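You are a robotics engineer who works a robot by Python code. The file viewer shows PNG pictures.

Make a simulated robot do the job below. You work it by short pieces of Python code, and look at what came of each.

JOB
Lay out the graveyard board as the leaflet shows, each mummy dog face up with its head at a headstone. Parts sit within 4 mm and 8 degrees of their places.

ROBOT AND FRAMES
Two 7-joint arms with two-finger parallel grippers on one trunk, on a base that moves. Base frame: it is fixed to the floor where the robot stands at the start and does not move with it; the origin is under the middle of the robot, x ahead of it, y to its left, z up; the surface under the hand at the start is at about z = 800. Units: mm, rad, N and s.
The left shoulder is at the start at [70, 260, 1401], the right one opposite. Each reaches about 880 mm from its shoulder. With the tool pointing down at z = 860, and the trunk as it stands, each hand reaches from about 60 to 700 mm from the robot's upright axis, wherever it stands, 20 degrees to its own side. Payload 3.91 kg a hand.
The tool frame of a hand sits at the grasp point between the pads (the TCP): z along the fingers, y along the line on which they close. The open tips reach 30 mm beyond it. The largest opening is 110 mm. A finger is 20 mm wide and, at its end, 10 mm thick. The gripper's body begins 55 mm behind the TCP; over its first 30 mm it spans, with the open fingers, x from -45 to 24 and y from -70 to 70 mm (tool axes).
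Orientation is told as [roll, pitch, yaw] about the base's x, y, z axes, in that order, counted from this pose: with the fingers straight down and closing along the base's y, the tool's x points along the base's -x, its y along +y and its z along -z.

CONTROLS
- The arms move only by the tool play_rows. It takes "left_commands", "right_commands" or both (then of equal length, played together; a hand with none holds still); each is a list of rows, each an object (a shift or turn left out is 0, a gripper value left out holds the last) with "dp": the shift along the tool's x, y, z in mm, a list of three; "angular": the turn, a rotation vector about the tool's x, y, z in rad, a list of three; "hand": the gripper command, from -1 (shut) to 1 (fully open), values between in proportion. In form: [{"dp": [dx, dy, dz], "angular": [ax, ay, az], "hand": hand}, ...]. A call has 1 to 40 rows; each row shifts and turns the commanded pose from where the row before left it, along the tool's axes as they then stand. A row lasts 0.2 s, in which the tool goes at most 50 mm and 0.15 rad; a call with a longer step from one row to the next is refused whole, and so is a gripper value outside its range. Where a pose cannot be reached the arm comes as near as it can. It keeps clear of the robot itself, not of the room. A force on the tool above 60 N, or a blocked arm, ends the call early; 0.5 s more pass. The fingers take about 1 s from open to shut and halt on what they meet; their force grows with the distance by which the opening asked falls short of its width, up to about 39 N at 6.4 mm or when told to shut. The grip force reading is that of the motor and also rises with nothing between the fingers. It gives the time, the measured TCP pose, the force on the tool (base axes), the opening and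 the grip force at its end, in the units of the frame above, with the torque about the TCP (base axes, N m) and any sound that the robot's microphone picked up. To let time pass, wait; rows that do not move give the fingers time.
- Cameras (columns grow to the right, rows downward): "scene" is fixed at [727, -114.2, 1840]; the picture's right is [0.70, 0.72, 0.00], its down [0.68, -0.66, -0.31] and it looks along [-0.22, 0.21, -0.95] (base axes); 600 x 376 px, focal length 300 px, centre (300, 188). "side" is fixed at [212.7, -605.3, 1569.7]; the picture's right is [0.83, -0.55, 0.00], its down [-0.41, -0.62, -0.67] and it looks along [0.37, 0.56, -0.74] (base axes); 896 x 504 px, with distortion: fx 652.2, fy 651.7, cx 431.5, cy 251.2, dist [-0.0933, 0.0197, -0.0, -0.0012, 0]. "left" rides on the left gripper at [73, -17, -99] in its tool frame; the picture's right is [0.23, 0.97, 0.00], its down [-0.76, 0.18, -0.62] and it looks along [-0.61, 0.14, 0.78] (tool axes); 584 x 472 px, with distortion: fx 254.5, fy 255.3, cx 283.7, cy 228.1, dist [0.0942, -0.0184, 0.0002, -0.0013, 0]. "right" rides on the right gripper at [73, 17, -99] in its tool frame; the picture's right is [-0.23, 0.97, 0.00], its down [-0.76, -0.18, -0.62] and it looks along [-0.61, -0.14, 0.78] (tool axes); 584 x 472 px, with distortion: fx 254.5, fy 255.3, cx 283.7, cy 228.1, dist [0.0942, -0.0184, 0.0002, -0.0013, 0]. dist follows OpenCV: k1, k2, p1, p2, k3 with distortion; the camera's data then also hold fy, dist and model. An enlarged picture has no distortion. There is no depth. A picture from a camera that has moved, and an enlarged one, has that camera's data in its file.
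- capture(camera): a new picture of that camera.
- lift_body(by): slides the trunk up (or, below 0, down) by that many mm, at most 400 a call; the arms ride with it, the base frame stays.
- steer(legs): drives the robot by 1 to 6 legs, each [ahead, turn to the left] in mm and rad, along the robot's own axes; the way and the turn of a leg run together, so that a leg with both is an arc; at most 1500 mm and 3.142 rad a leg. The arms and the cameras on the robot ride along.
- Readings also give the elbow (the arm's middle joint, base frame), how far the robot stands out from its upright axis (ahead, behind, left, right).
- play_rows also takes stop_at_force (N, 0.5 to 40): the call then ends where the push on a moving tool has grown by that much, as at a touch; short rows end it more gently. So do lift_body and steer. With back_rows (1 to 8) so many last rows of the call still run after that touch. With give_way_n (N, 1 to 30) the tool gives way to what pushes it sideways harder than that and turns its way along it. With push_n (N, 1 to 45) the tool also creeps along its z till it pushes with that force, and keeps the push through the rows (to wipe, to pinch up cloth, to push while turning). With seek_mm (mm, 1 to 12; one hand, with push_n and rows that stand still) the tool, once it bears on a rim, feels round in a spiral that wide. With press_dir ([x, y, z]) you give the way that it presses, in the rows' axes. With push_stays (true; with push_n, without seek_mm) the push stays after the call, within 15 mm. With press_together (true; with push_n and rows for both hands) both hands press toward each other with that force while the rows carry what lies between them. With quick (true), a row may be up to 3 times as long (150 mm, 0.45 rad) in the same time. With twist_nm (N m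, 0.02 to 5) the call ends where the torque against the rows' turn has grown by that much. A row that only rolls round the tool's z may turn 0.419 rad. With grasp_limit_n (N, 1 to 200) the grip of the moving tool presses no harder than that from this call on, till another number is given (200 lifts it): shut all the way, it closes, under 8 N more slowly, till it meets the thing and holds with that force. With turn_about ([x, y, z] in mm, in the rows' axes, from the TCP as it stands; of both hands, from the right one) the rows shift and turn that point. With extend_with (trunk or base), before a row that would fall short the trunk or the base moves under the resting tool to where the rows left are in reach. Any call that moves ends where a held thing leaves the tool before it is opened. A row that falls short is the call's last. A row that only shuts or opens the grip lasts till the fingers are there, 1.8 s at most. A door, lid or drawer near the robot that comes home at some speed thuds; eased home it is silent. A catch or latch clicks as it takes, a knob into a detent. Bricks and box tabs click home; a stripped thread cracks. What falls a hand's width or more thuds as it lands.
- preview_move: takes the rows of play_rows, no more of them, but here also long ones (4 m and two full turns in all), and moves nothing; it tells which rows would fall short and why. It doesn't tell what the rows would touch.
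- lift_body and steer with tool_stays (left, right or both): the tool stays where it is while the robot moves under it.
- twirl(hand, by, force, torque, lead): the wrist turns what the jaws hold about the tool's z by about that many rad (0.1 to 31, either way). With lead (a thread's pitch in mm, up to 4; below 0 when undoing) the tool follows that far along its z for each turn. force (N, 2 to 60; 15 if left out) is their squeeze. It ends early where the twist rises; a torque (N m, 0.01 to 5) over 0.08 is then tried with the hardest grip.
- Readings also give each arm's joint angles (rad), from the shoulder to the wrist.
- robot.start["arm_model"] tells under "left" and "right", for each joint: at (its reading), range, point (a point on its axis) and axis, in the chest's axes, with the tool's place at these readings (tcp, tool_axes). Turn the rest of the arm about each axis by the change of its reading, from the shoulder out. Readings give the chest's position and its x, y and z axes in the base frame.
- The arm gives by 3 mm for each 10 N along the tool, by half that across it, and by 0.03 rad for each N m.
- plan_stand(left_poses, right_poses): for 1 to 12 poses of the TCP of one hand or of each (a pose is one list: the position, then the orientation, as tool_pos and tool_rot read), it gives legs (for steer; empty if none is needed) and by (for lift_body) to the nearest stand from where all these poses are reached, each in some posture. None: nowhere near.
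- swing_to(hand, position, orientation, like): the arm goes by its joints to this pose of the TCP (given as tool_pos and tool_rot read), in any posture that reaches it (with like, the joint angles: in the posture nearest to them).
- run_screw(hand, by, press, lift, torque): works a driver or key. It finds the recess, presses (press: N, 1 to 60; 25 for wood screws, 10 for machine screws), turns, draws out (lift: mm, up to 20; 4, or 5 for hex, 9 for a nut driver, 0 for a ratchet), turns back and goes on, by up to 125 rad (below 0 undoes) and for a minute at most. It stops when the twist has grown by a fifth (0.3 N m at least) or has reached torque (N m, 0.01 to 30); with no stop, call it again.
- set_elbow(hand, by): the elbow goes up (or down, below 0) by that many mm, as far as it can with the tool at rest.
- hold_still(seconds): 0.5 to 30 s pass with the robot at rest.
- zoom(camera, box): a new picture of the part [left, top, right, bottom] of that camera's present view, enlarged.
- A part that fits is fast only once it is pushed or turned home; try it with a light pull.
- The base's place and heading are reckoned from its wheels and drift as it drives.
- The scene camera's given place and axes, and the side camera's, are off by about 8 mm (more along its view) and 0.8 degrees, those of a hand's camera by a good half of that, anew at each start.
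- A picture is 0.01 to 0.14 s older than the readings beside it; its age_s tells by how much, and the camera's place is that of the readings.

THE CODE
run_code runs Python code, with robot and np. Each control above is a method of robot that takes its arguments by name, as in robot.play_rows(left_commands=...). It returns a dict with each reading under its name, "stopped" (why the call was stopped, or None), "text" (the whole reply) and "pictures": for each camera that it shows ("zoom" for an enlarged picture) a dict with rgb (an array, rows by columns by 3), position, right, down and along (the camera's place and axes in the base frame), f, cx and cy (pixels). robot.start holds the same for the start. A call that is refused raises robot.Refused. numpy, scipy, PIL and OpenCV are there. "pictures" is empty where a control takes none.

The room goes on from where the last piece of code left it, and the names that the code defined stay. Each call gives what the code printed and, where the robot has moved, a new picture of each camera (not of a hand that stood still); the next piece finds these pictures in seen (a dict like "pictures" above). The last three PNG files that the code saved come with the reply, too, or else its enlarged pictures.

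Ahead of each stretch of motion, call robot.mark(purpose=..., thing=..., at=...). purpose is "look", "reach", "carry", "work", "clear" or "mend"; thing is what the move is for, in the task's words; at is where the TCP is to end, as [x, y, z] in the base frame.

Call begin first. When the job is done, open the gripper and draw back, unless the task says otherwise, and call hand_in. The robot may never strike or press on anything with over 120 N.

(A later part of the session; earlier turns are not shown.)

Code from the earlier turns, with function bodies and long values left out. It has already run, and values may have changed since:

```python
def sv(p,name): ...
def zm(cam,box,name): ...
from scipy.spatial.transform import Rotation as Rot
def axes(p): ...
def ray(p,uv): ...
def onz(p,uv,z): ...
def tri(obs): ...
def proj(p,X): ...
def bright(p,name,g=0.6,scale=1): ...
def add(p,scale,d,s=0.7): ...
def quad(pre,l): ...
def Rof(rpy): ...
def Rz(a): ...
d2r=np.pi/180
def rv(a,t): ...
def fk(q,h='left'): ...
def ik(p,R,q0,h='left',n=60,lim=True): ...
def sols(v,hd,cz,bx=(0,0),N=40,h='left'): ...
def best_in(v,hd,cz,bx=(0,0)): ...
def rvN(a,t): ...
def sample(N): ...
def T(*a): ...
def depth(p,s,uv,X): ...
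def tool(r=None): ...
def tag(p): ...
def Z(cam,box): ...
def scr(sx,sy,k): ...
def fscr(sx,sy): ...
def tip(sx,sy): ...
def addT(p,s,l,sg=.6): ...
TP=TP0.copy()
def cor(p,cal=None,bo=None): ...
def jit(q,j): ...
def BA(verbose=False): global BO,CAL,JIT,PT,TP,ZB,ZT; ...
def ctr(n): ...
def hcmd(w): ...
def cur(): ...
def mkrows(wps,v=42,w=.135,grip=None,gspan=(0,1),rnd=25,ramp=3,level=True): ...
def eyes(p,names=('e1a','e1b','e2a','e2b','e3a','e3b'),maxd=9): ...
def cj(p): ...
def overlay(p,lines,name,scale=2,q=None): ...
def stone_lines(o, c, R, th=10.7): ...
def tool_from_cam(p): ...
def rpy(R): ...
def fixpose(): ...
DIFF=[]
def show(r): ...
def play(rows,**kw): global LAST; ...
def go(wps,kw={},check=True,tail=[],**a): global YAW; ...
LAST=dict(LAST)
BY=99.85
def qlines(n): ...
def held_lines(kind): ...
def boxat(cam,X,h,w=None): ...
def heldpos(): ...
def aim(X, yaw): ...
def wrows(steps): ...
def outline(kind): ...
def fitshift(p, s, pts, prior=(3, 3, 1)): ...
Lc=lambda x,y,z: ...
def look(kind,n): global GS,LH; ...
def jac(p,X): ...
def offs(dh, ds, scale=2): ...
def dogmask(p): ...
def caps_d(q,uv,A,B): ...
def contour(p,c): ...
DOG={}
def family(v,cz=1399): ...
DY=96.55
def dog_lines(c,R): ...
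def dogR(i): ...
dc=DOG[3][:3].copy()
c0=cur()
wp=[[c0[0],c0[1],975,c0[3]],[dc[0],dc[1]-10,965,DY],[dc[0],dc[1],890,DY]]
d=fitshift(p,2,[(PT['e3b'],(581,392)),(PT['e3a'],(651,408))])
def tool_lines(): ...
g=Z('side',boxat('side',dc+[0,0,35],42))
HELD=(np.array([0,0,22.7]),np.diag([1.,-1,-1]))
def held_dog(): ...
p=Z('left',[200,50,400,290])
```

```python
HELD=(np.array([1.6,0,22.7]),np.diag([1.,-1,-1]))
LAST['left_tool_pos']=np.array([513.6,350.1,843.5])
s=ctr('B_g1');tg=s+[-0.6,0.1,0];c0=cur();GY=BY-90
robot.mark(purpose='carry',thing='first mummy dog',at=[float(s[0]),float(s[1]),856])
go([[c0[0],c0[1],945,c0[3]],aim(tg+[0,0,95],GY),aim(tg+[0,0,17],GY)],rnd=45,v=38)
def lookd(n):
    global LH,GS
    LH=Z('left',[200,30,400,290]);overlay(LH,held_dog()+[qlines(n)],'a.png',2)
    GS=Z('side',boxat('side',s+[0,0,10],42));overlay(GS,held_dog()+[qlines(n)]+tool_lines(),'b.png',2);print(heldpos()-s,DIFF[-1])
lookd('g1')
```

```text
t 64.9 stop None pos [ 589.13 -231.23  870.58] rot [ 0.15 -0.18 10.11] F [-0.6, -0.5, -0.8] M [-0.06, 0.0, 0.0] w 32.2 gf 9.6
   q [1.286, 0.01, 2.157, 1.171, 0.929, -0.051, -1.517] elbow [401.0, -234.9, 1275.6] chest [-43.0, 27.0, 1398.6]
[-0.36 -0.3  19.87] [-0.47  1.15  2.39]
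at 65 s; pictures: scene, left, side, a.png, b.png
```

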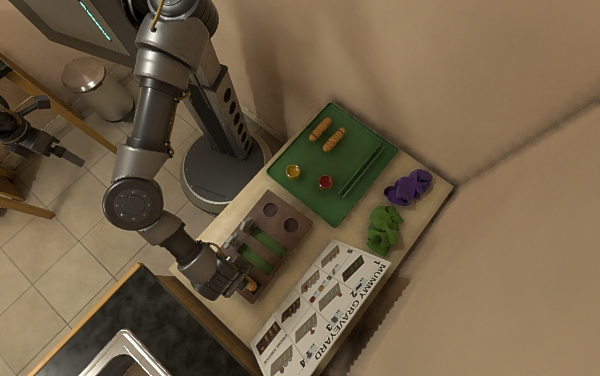

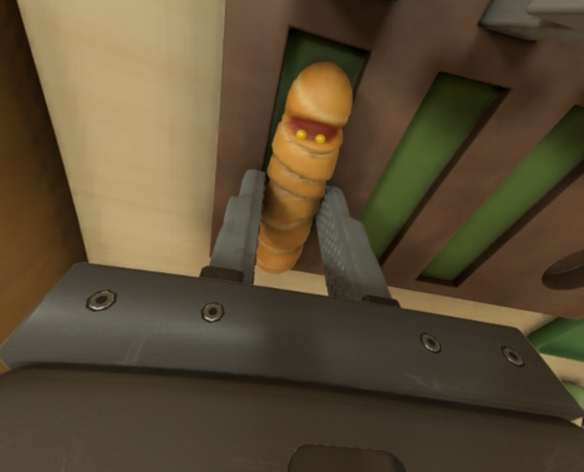

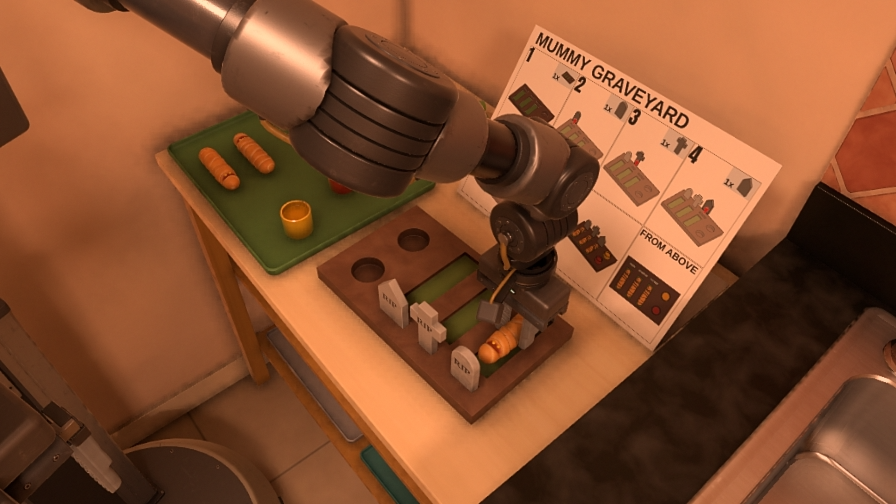

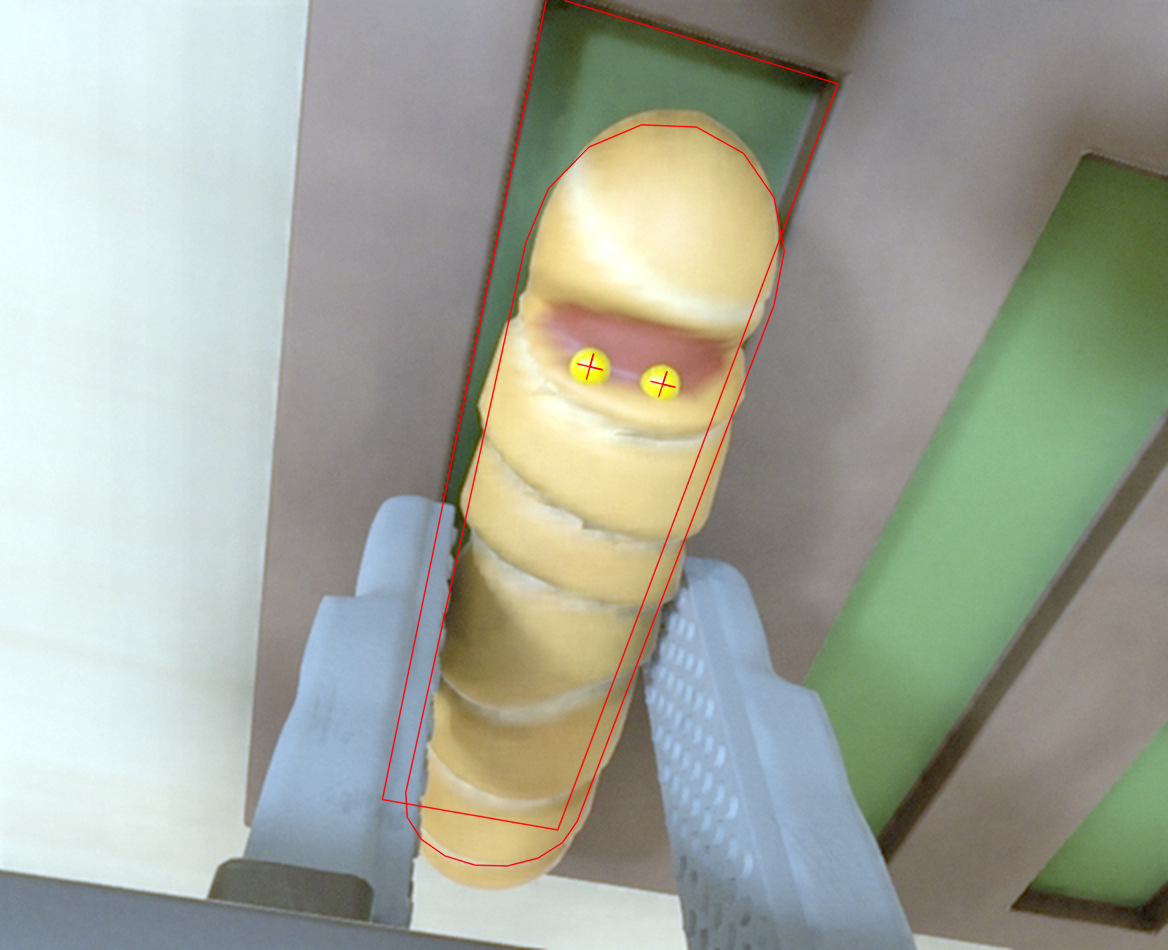

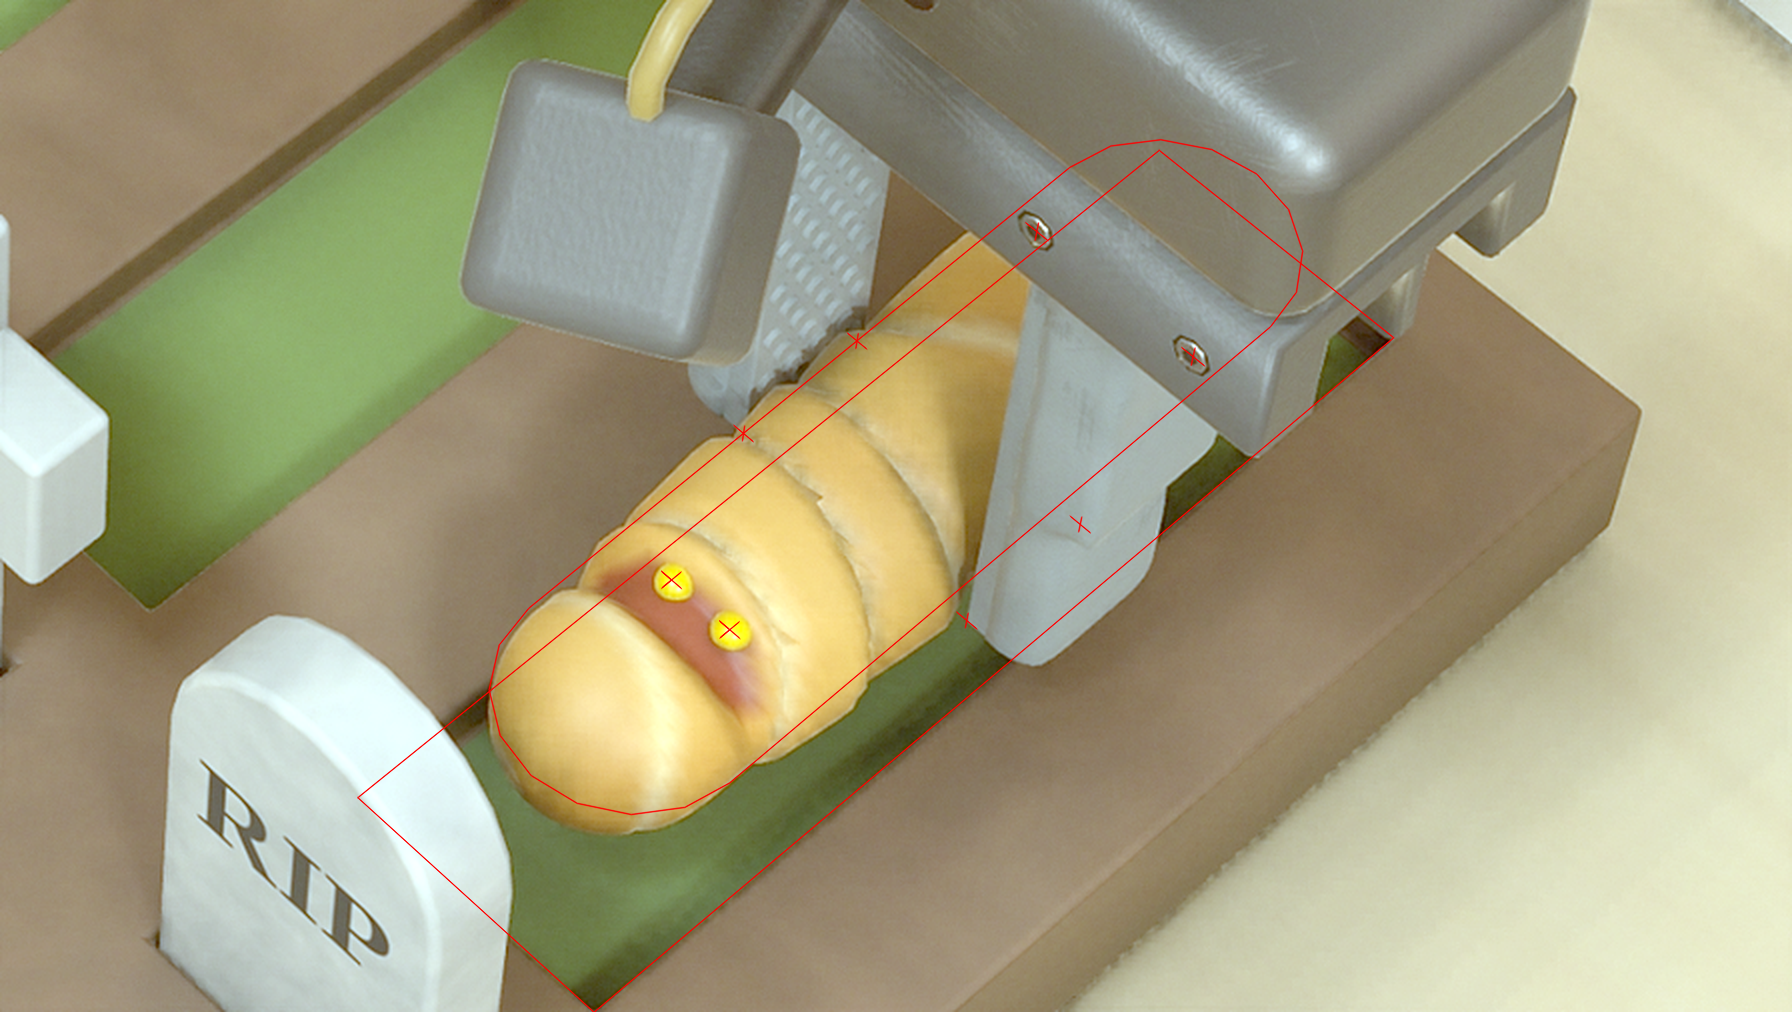

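```python
e=offs((0,5),(2,3))
play(wrows([[-e[0],-e[1],-3.5]]+[[0,0,-3.5]]*2+[[0,0,-1.6]]*4),stop_at_force=3);print(heldpos()-s)
GS=Z('side',boxat('side',s+[0,0,10],42));overlay(GS,held_dog()+[qlines('g1')]+tool_lines(),'b.png',2)
```

```text
delta [ 0.34 -0.07 -0.52] res [-0.33 -1.25  0.11 -0.55  0.22 -0.05 -0.35] offset [-0.03 -0.36 19.35]
t 66.4 stop stopped in row 5 (left hand): the force on the tool changed by as much as was asked; the commanded pose now lies on the row's line, as far along as the tool got pos [ 588.98 -229.48  858.56] rot [ 0.13 -0.17 10.19] F [0.0, -0.1, -0.4] M [0.01, 0.0, 0.02] w 32.2 gf 9.9
   q [1.262, 0.019, 2.164, 1.133, 0.915, -0.051, -1.496] elbow [403.5, -229.3, 1267.8] chest [-43.2, 27.0, 1398.6]
    stopped in row 5 (left hand) the force on the tool changed by as much as was asked; the commanded pose now lies on the row's line, as far along as the tool got
[-0.51  1.44  7.85]
at 66 s; pictures: scene, left, side, b.png
```

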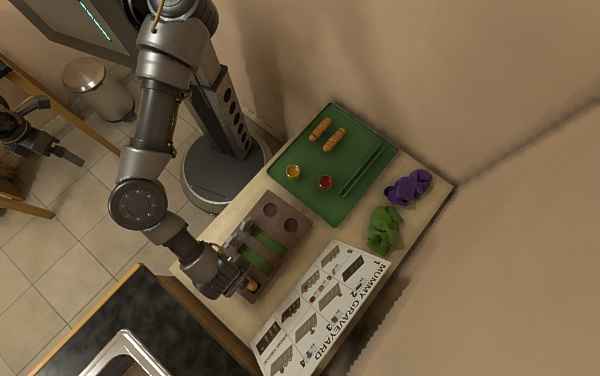

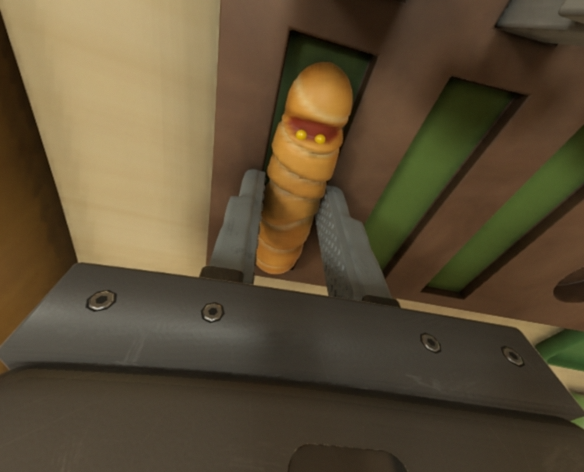

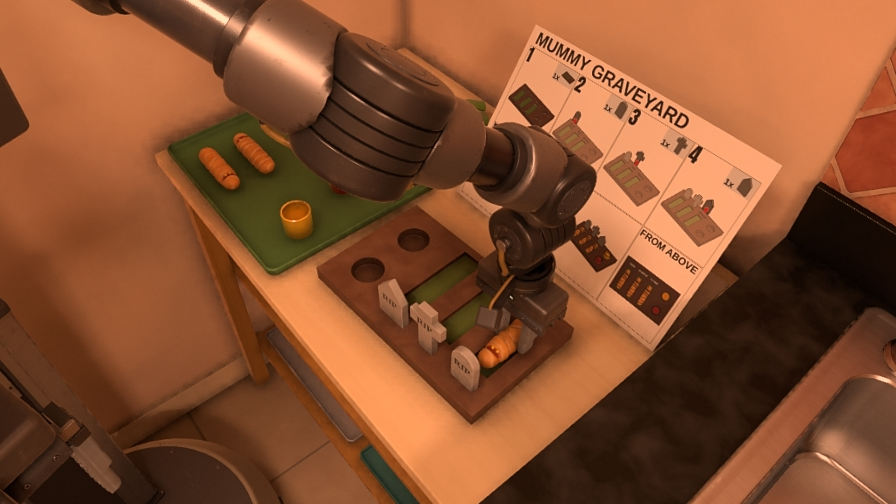

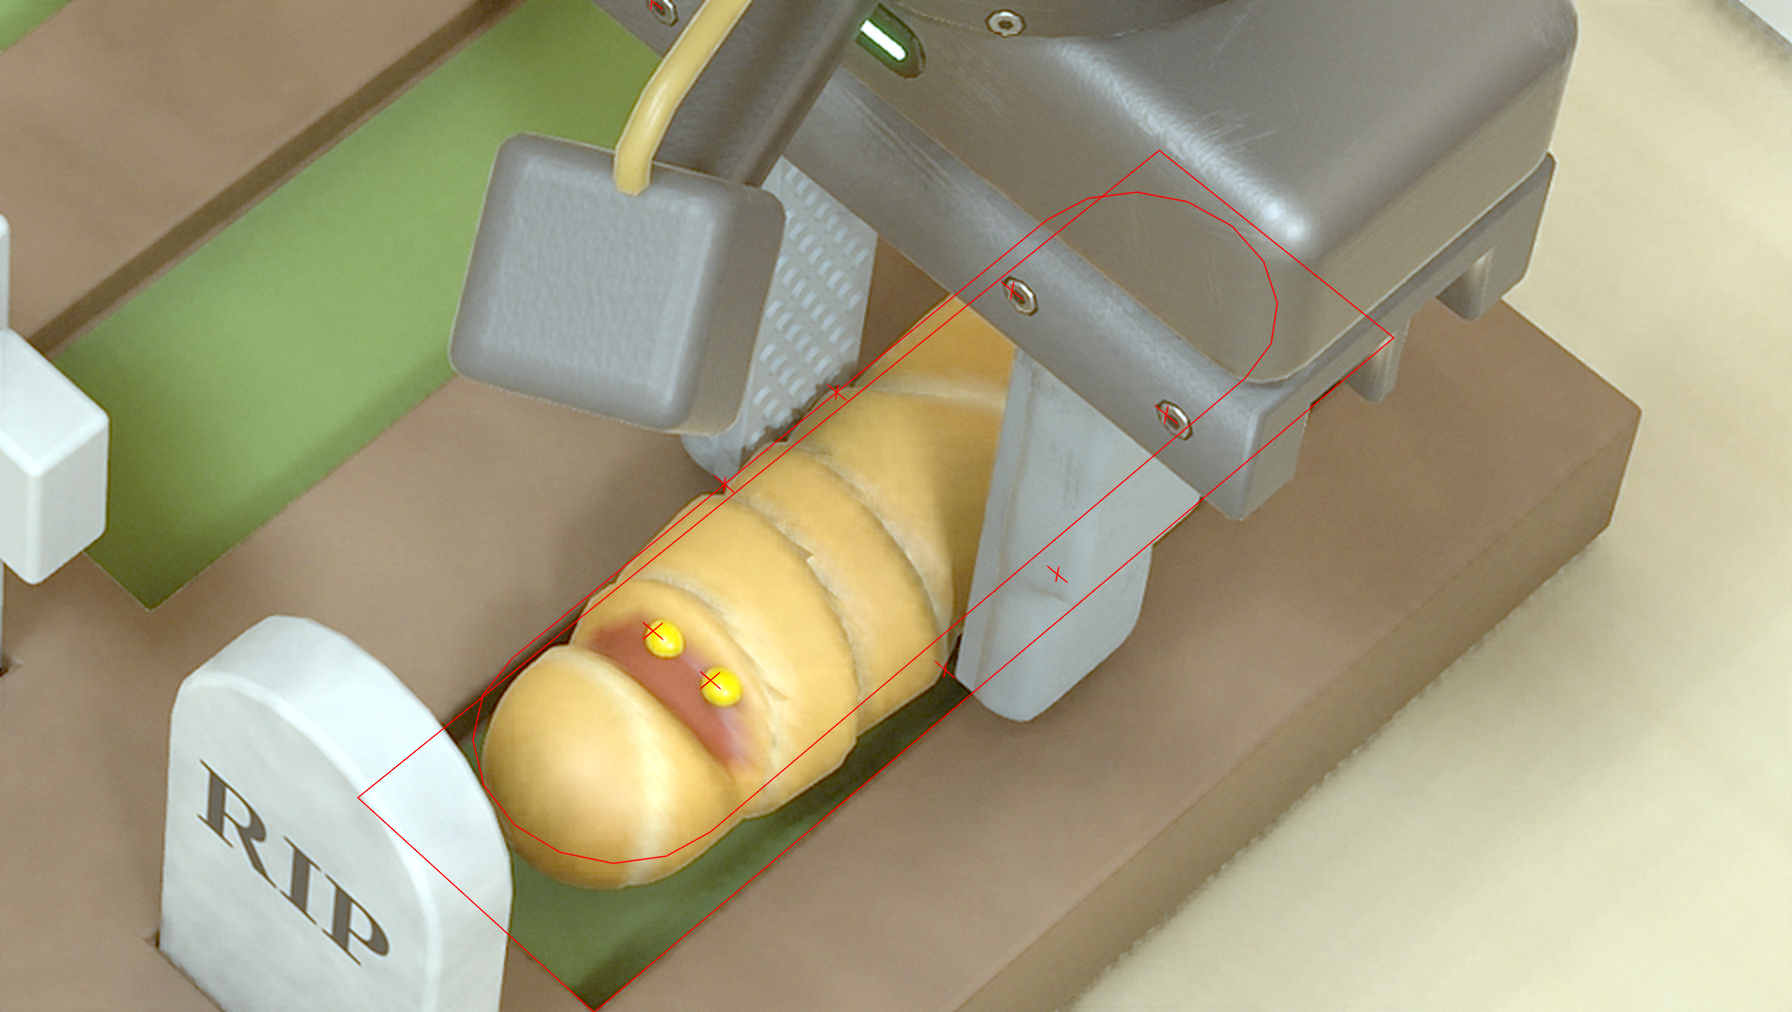

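```python
def prev(wps):
    W=np.array([cur()]+[list(a) for a in wps],float);p,R=tool();rows=[]
    for a in W[1:]:
        R2=Rof([0,0,a[3]*d2r]);rows.append({'dp':(R.T@(a[:3]-p)).tolist(),'angular':Rot.from_matrix(R.T@R2).as_rotvec().tolist()});p,R=a[:3],R2
    print(robot.preview_move(left_commands=rows)['text'])
c0=cur()
for i,g,yw in [(2,'B_g2',GY+180),(1,'B_g3',GY)]:
    dc=DOG[i][:3];s2=ctr(g)
    for h in [945,1000]:
        wp=[[c0[0],c0[1],945,c0[3]],[dc[0],dc[1],h,DY],[dc[0],dc[1],890,DY],[dc[0],dc[1],845,DY]]
        print(i,h);prev(wp+[[dc[0],dc[1],945,DY],[s2[0],s2[1],945,yw],[s2[0],s2[1],858,yw]])
```

```text
2 945
left hand would fall short: row 2, 3, 4, 5 (row 2: joint 3, 5 at its end (1 is at the shoulder); short by 26.0 mm and 0.07 rad; another posture of the arm reaches the last pose; with extend_with the robot looks for a place from which the rows are in reach)
2 1000
every row is in reach
1 945
left hand would fall short: row 2, 3, 4, 5, 6 (row 2: joint 3, 5 at its end (1 is at the shoulder); short by 99.0 mm and 0.244 rad; another posture of the arm reaches the last pose; with extend_with the robot looks for a place from which the rows are in reach)
1 1000
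left hand would fall short: row 6, 7 (row 6: joint 1, 3 at its end (1 is at the shoulder); short by 139.0 mm and 0.454 rad; another posture of the arm reaches the last pose; with extend_with the robot looks for a place from which the rows are in reach)
at 66 s; pictures: scene, side
```

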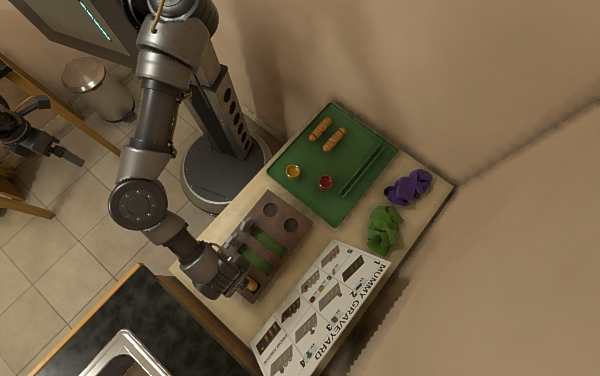

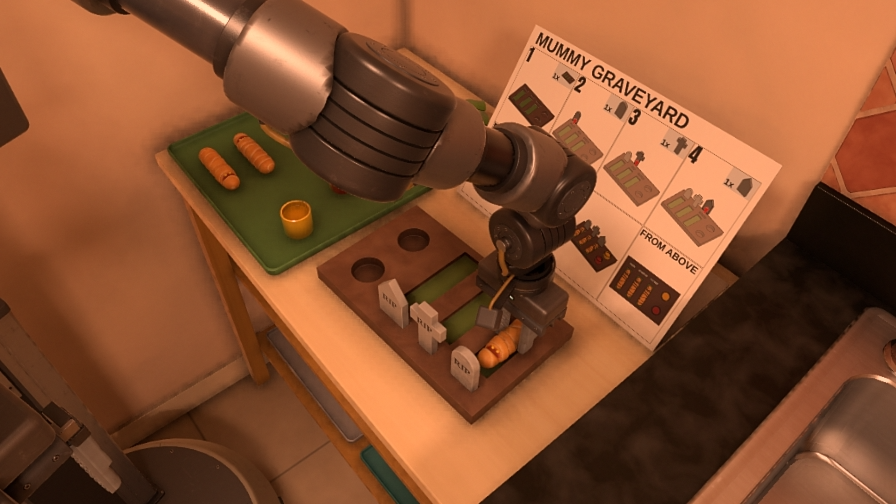

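```python
def prev2(wps,more,**a):
    rows,P=mkrows(wps,**a);p=P[-1,:3];R=Rof([0,0,P[-1,3]*d2r])
    for a_ in np.array(more,float):
        R2=Rof([0,0,a_[3]*d2r]);rows.append({'dp':(R.T@(a_[:3]-p)).tolist(),'angular':Rot.from_matrix(R.T@R2).as_rotvec().tolist()});p,R=a_[:3],R2
    t=robot.preview_move(left_commands=rows)['text'];print(len(rows),t);return 'every row' in t
LAST['left_tool_pos']=np.array([589.3,-230.9,858.])
dc=DOG[2][:3].copy();dc[2]=820.8;s2=ctr('B_g2');c0=cur()
wp=[[c0[0],c0[1],950,c0[3]],[dc[0]+15,dc[1]-25,1025,DY],[dc[0],dc[1],950,DY],[dc[0],dc[1],890,DY]]
if prev2(wp,[[dc[0],dc[1],845,DY],[dc[0],dc[1],1000,DY],[s2[0],s2[1],945,GY+180],[s2[0],s2[1],858,GY+180]],rnd=40):
    robot.mark(purpose='clear',thing='first mummy dog',at=[float(c0[0]),float(c0[1]),950])
    play([{'hand':hcmd(50)}])
    LAST['left_tool_pos']=np.array([589.3,-230.9,858.])
    robot.mark(purpose='reach',thing='second mummy dog',at=[float(dc[0]),float(dc[1]),845])
    go(wp,rnd=40)
    p=Z('left',[200,50,400,250]);overlay(p,dog_lines(dc,dogR(2)),'a.png')
    gd=ctr('B_g1')+[0,0,5.5];g=Z('scene',boxat('scene',gd,22));overlay(g,dog_lines(gd,Rz((GY+180)*d2r))+[qlines('g1')],'b.png')
```

```text
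25 every row is in reach
t 66.9 stop None pos [ 588.47 -228.98  858.35] rot [ 0.13 -0.17 10.19] F [-0.5, 0.4, 0.2] M [-0.04, -0.01, -0.01] w 50.1 gf 0.1
   q [1.262, 0.017, 2.164, 1.138, 0.913, -0.052, -1.497] elbow [402.7, -231.4, 1264.5] chest [-43.0, 27.0, 1398.6]
    left_mean force [0.43, -0.05, 0.44]
    right_mean force [0.04, 0.01, 0.37]
t 71.6 stop None pos [447.09 339.95 888.64] rot [ 0.1   0.3  96.06] F [0.9, -0.3, -0.5] M [0.01, 0.01, 0.02] w 50.1 gf 0.0
   q [2.009, 1.642, 2.217, 1.812, 0.508, -0.239, -2.091] elbow [544.3, 271.2, 1360.0] chest [-42.8, 27.0, 1398.3]
at 72 s; pictures: scene, left, side, a.png, b.png
```

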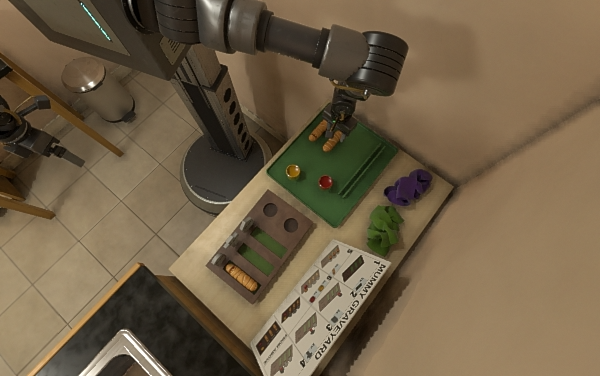

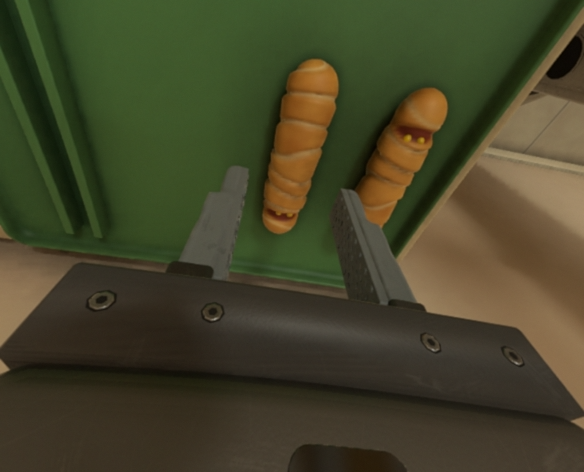

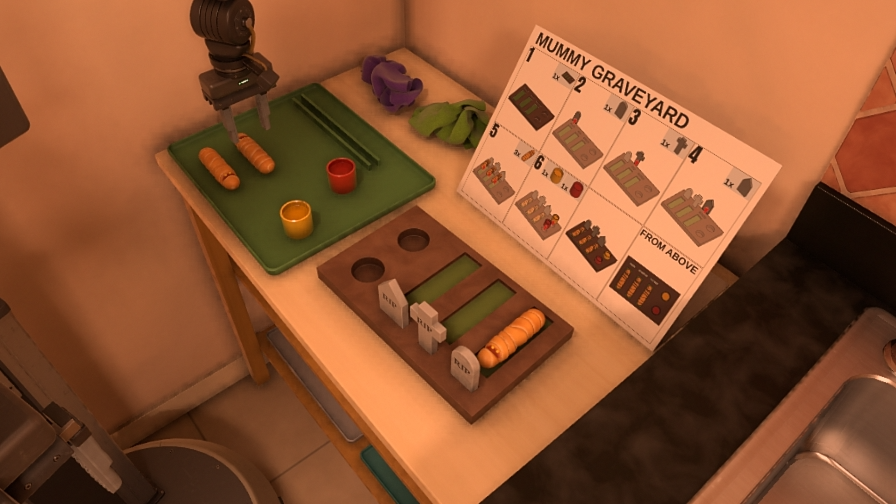

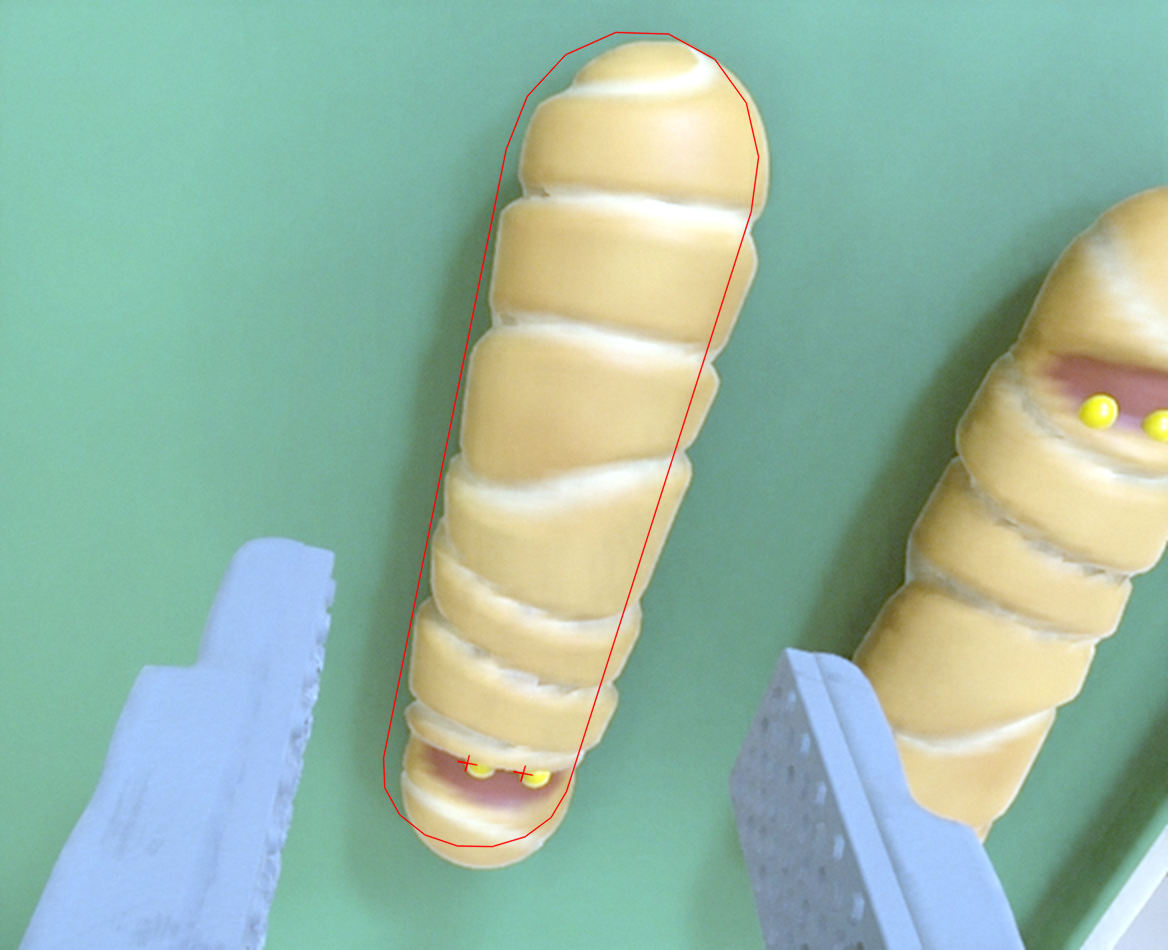

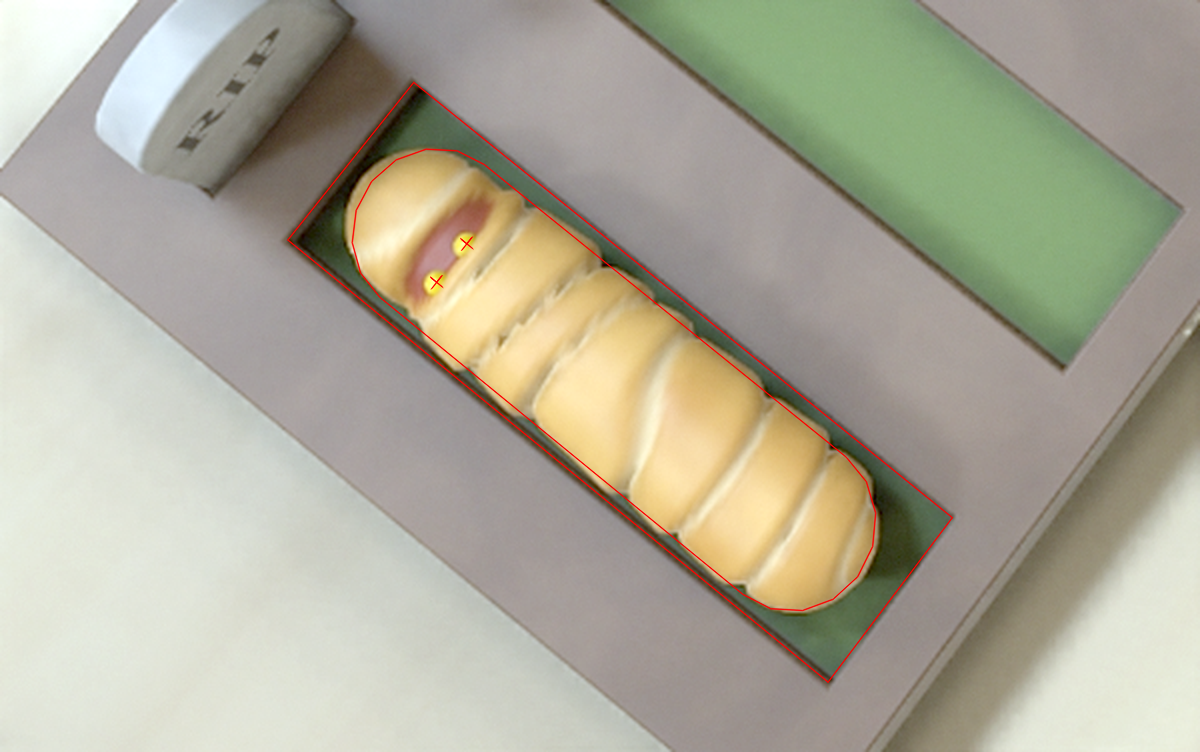

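```python
d=fitshift(p,2,[(PT['e2b'],(481,765)),(PT['e2a'],(536,774)),(PT['e1b'],(1098,412))])
go([[dc[0]+d[0],dc[1]+d[1],872,DY],[dc[0]+d[0],dc[1]+d[1],844.3+d[2],DY]],v=16,rnd=8)
play([{'hand':-1}],grasp_limit_n=10);print(DIFF[-2:])
HELD=(np.array([0,0,23.7]),np.diag([-1.,1,-1]))
p=Z('left',[200,50,400,290]);overlay(p,held_dog(),'a.png')
g=Z('side',boxat('side',dc+[0,0,35],42));overlay(g,dog_lines(dc,dogR(2))+tool_lines(),'b.png',1)
```

```text
shift [-2.13  0.46 -1.33] res 1.0712933217828322
t 73.0 stop None pos [445.36 340.89 844.63] rot [ 0.02 -0.33 96.66] F [0.6, 0.2, 0.4] M [-0.01, -0.01, -0.06] w 50.1 gf 0.0
   q [2.194, 1.765, 2.176, 1.686, 0.351, -0.223, -2.096] elbow [523.5, 296.3, 1327.6] chest [-43.1, 27.3, 1398.7]
t 75.1 stop None pos [445.78 342.45 844.23] rot [-0.12 -0.06 96.65] F [-0.4, -0.5, 1.7] M [-0.01, -0.02, 0.03] w 32.2 gf 9.4
   q [2.192, 1.768, 2.175, 1.682, 0.361, -0.222, -2.1] elbow [521.5, 295.9, 1329.3] chest [-42.9, 27.1, 1398.7]
    left_mean force [0.07, -0.02, 0.07]
    right_mean force [-0.17, -0.07, -0.11]
[array([-2.95,  0.22,  1.35]), array([-0.57,  0.22,  0.83])]
at 75 s; pictures: scene, left, side, a.png, b.png
```

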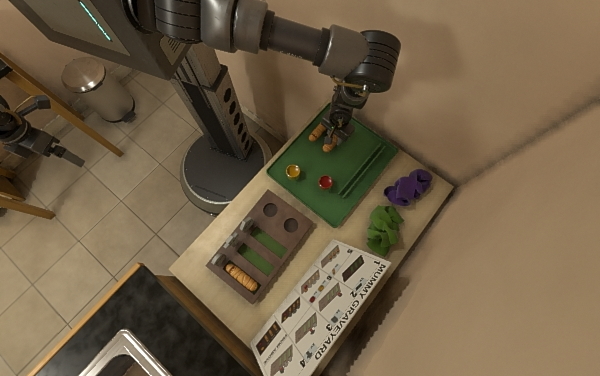

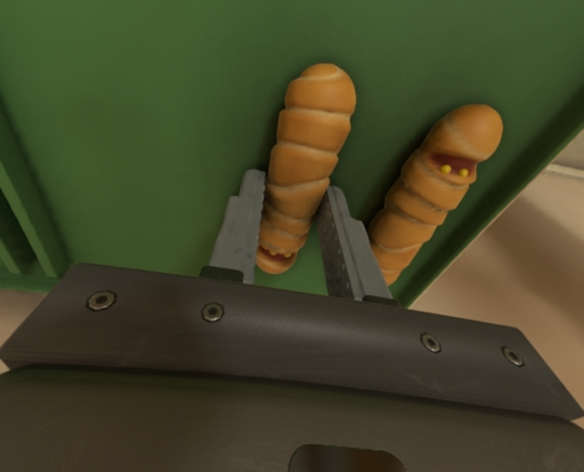

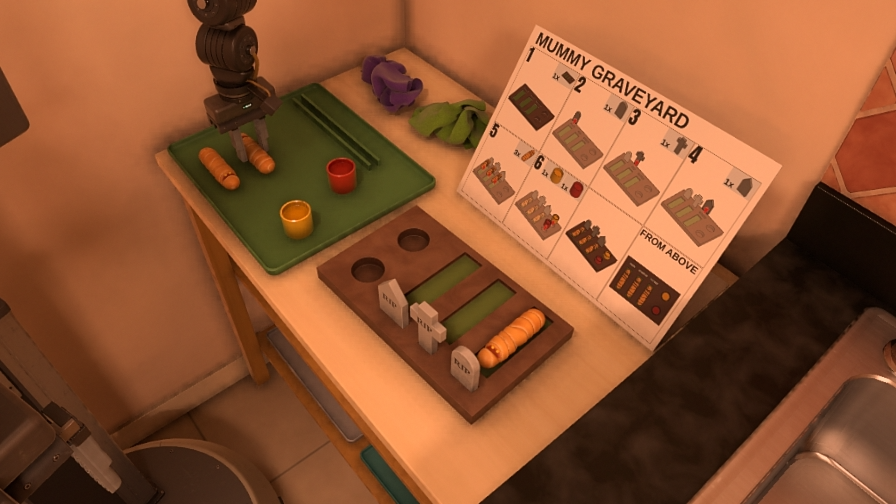

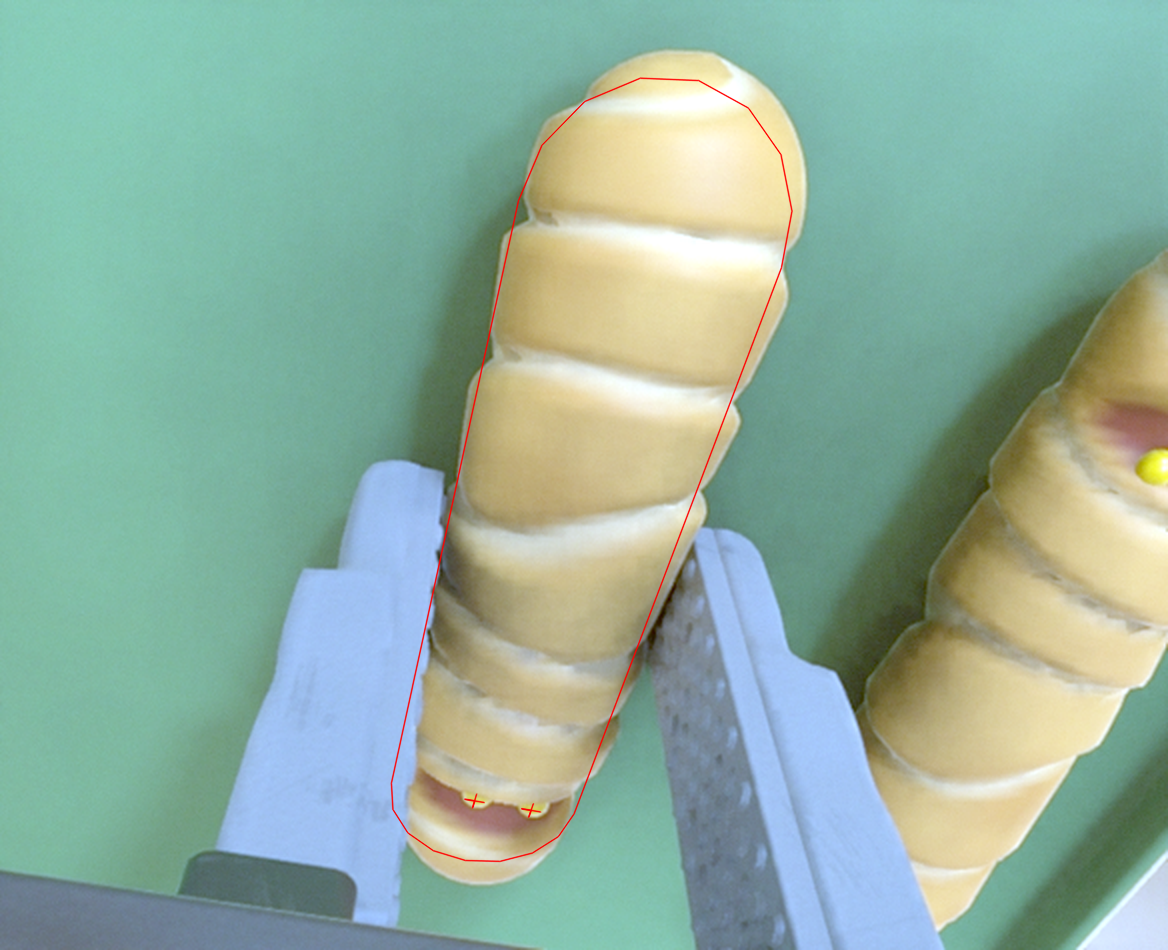

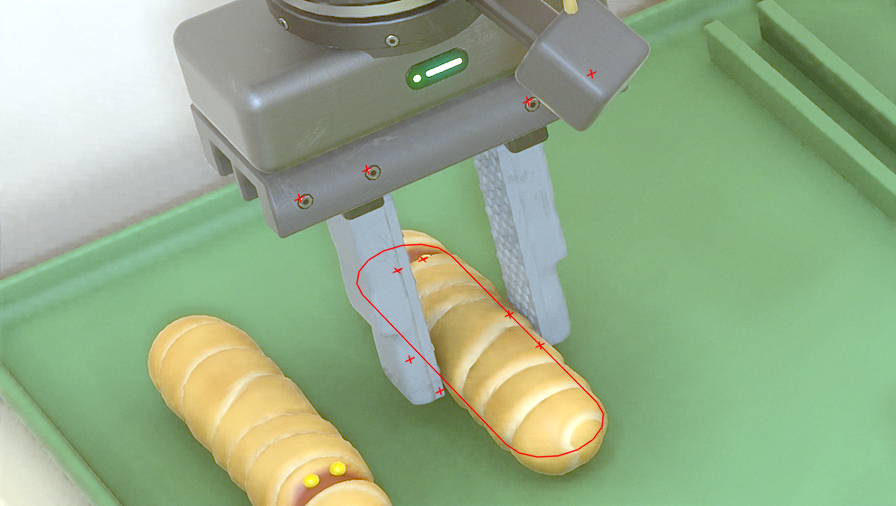

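```python
HELD=(np.array([0.5,0,23.5]),np.diag([-1.,1,-1]))
LAST['left_tool_pos']=np.array([446.2,341,844.2])
s=ctr('B_g2');tg=s+[-0.3,0,0];c0=cur()
wp=[[c0[0],c0[1],930,c0[3]],[c0[0]+20,c0[1]-30,1000,c0[3]+5],aim(tg+[0,0,100],GY+180),aim(tg+[0,0,18],GY+180)]
if prev2(wp,[aim(tg+[0,0,3],GY+180)],rnd=45,v=38):
    robot.mark(purpose='carry',thing='second mummy dog',at=[float(s[0]),float(s[1]),857])
    go(wp,rnd=45,v=38);lookd('g2')
```

```text
23 every row is in reach
t 79.9 stop None pos [ 575.95 -163.09  864.81] rot [   0.01   -0.16 -169.91] F [-0.3, 0.0, -0.9] M [0.0, 0.0, 0.03] w 32.2 gf 9.6
   q [1.395, 0.126, 2.442, 1.445, 0.714, -0.079, 1.257] elbow [438.6, -222.7, 1309.0] chest [-43.0, 26.8, 1398.5]
[ 0.41 -0.84 13.31] [-0.4  -1.48 -1.09]
at 80 s; pictures: scene, left, side, a.png, b.png
```

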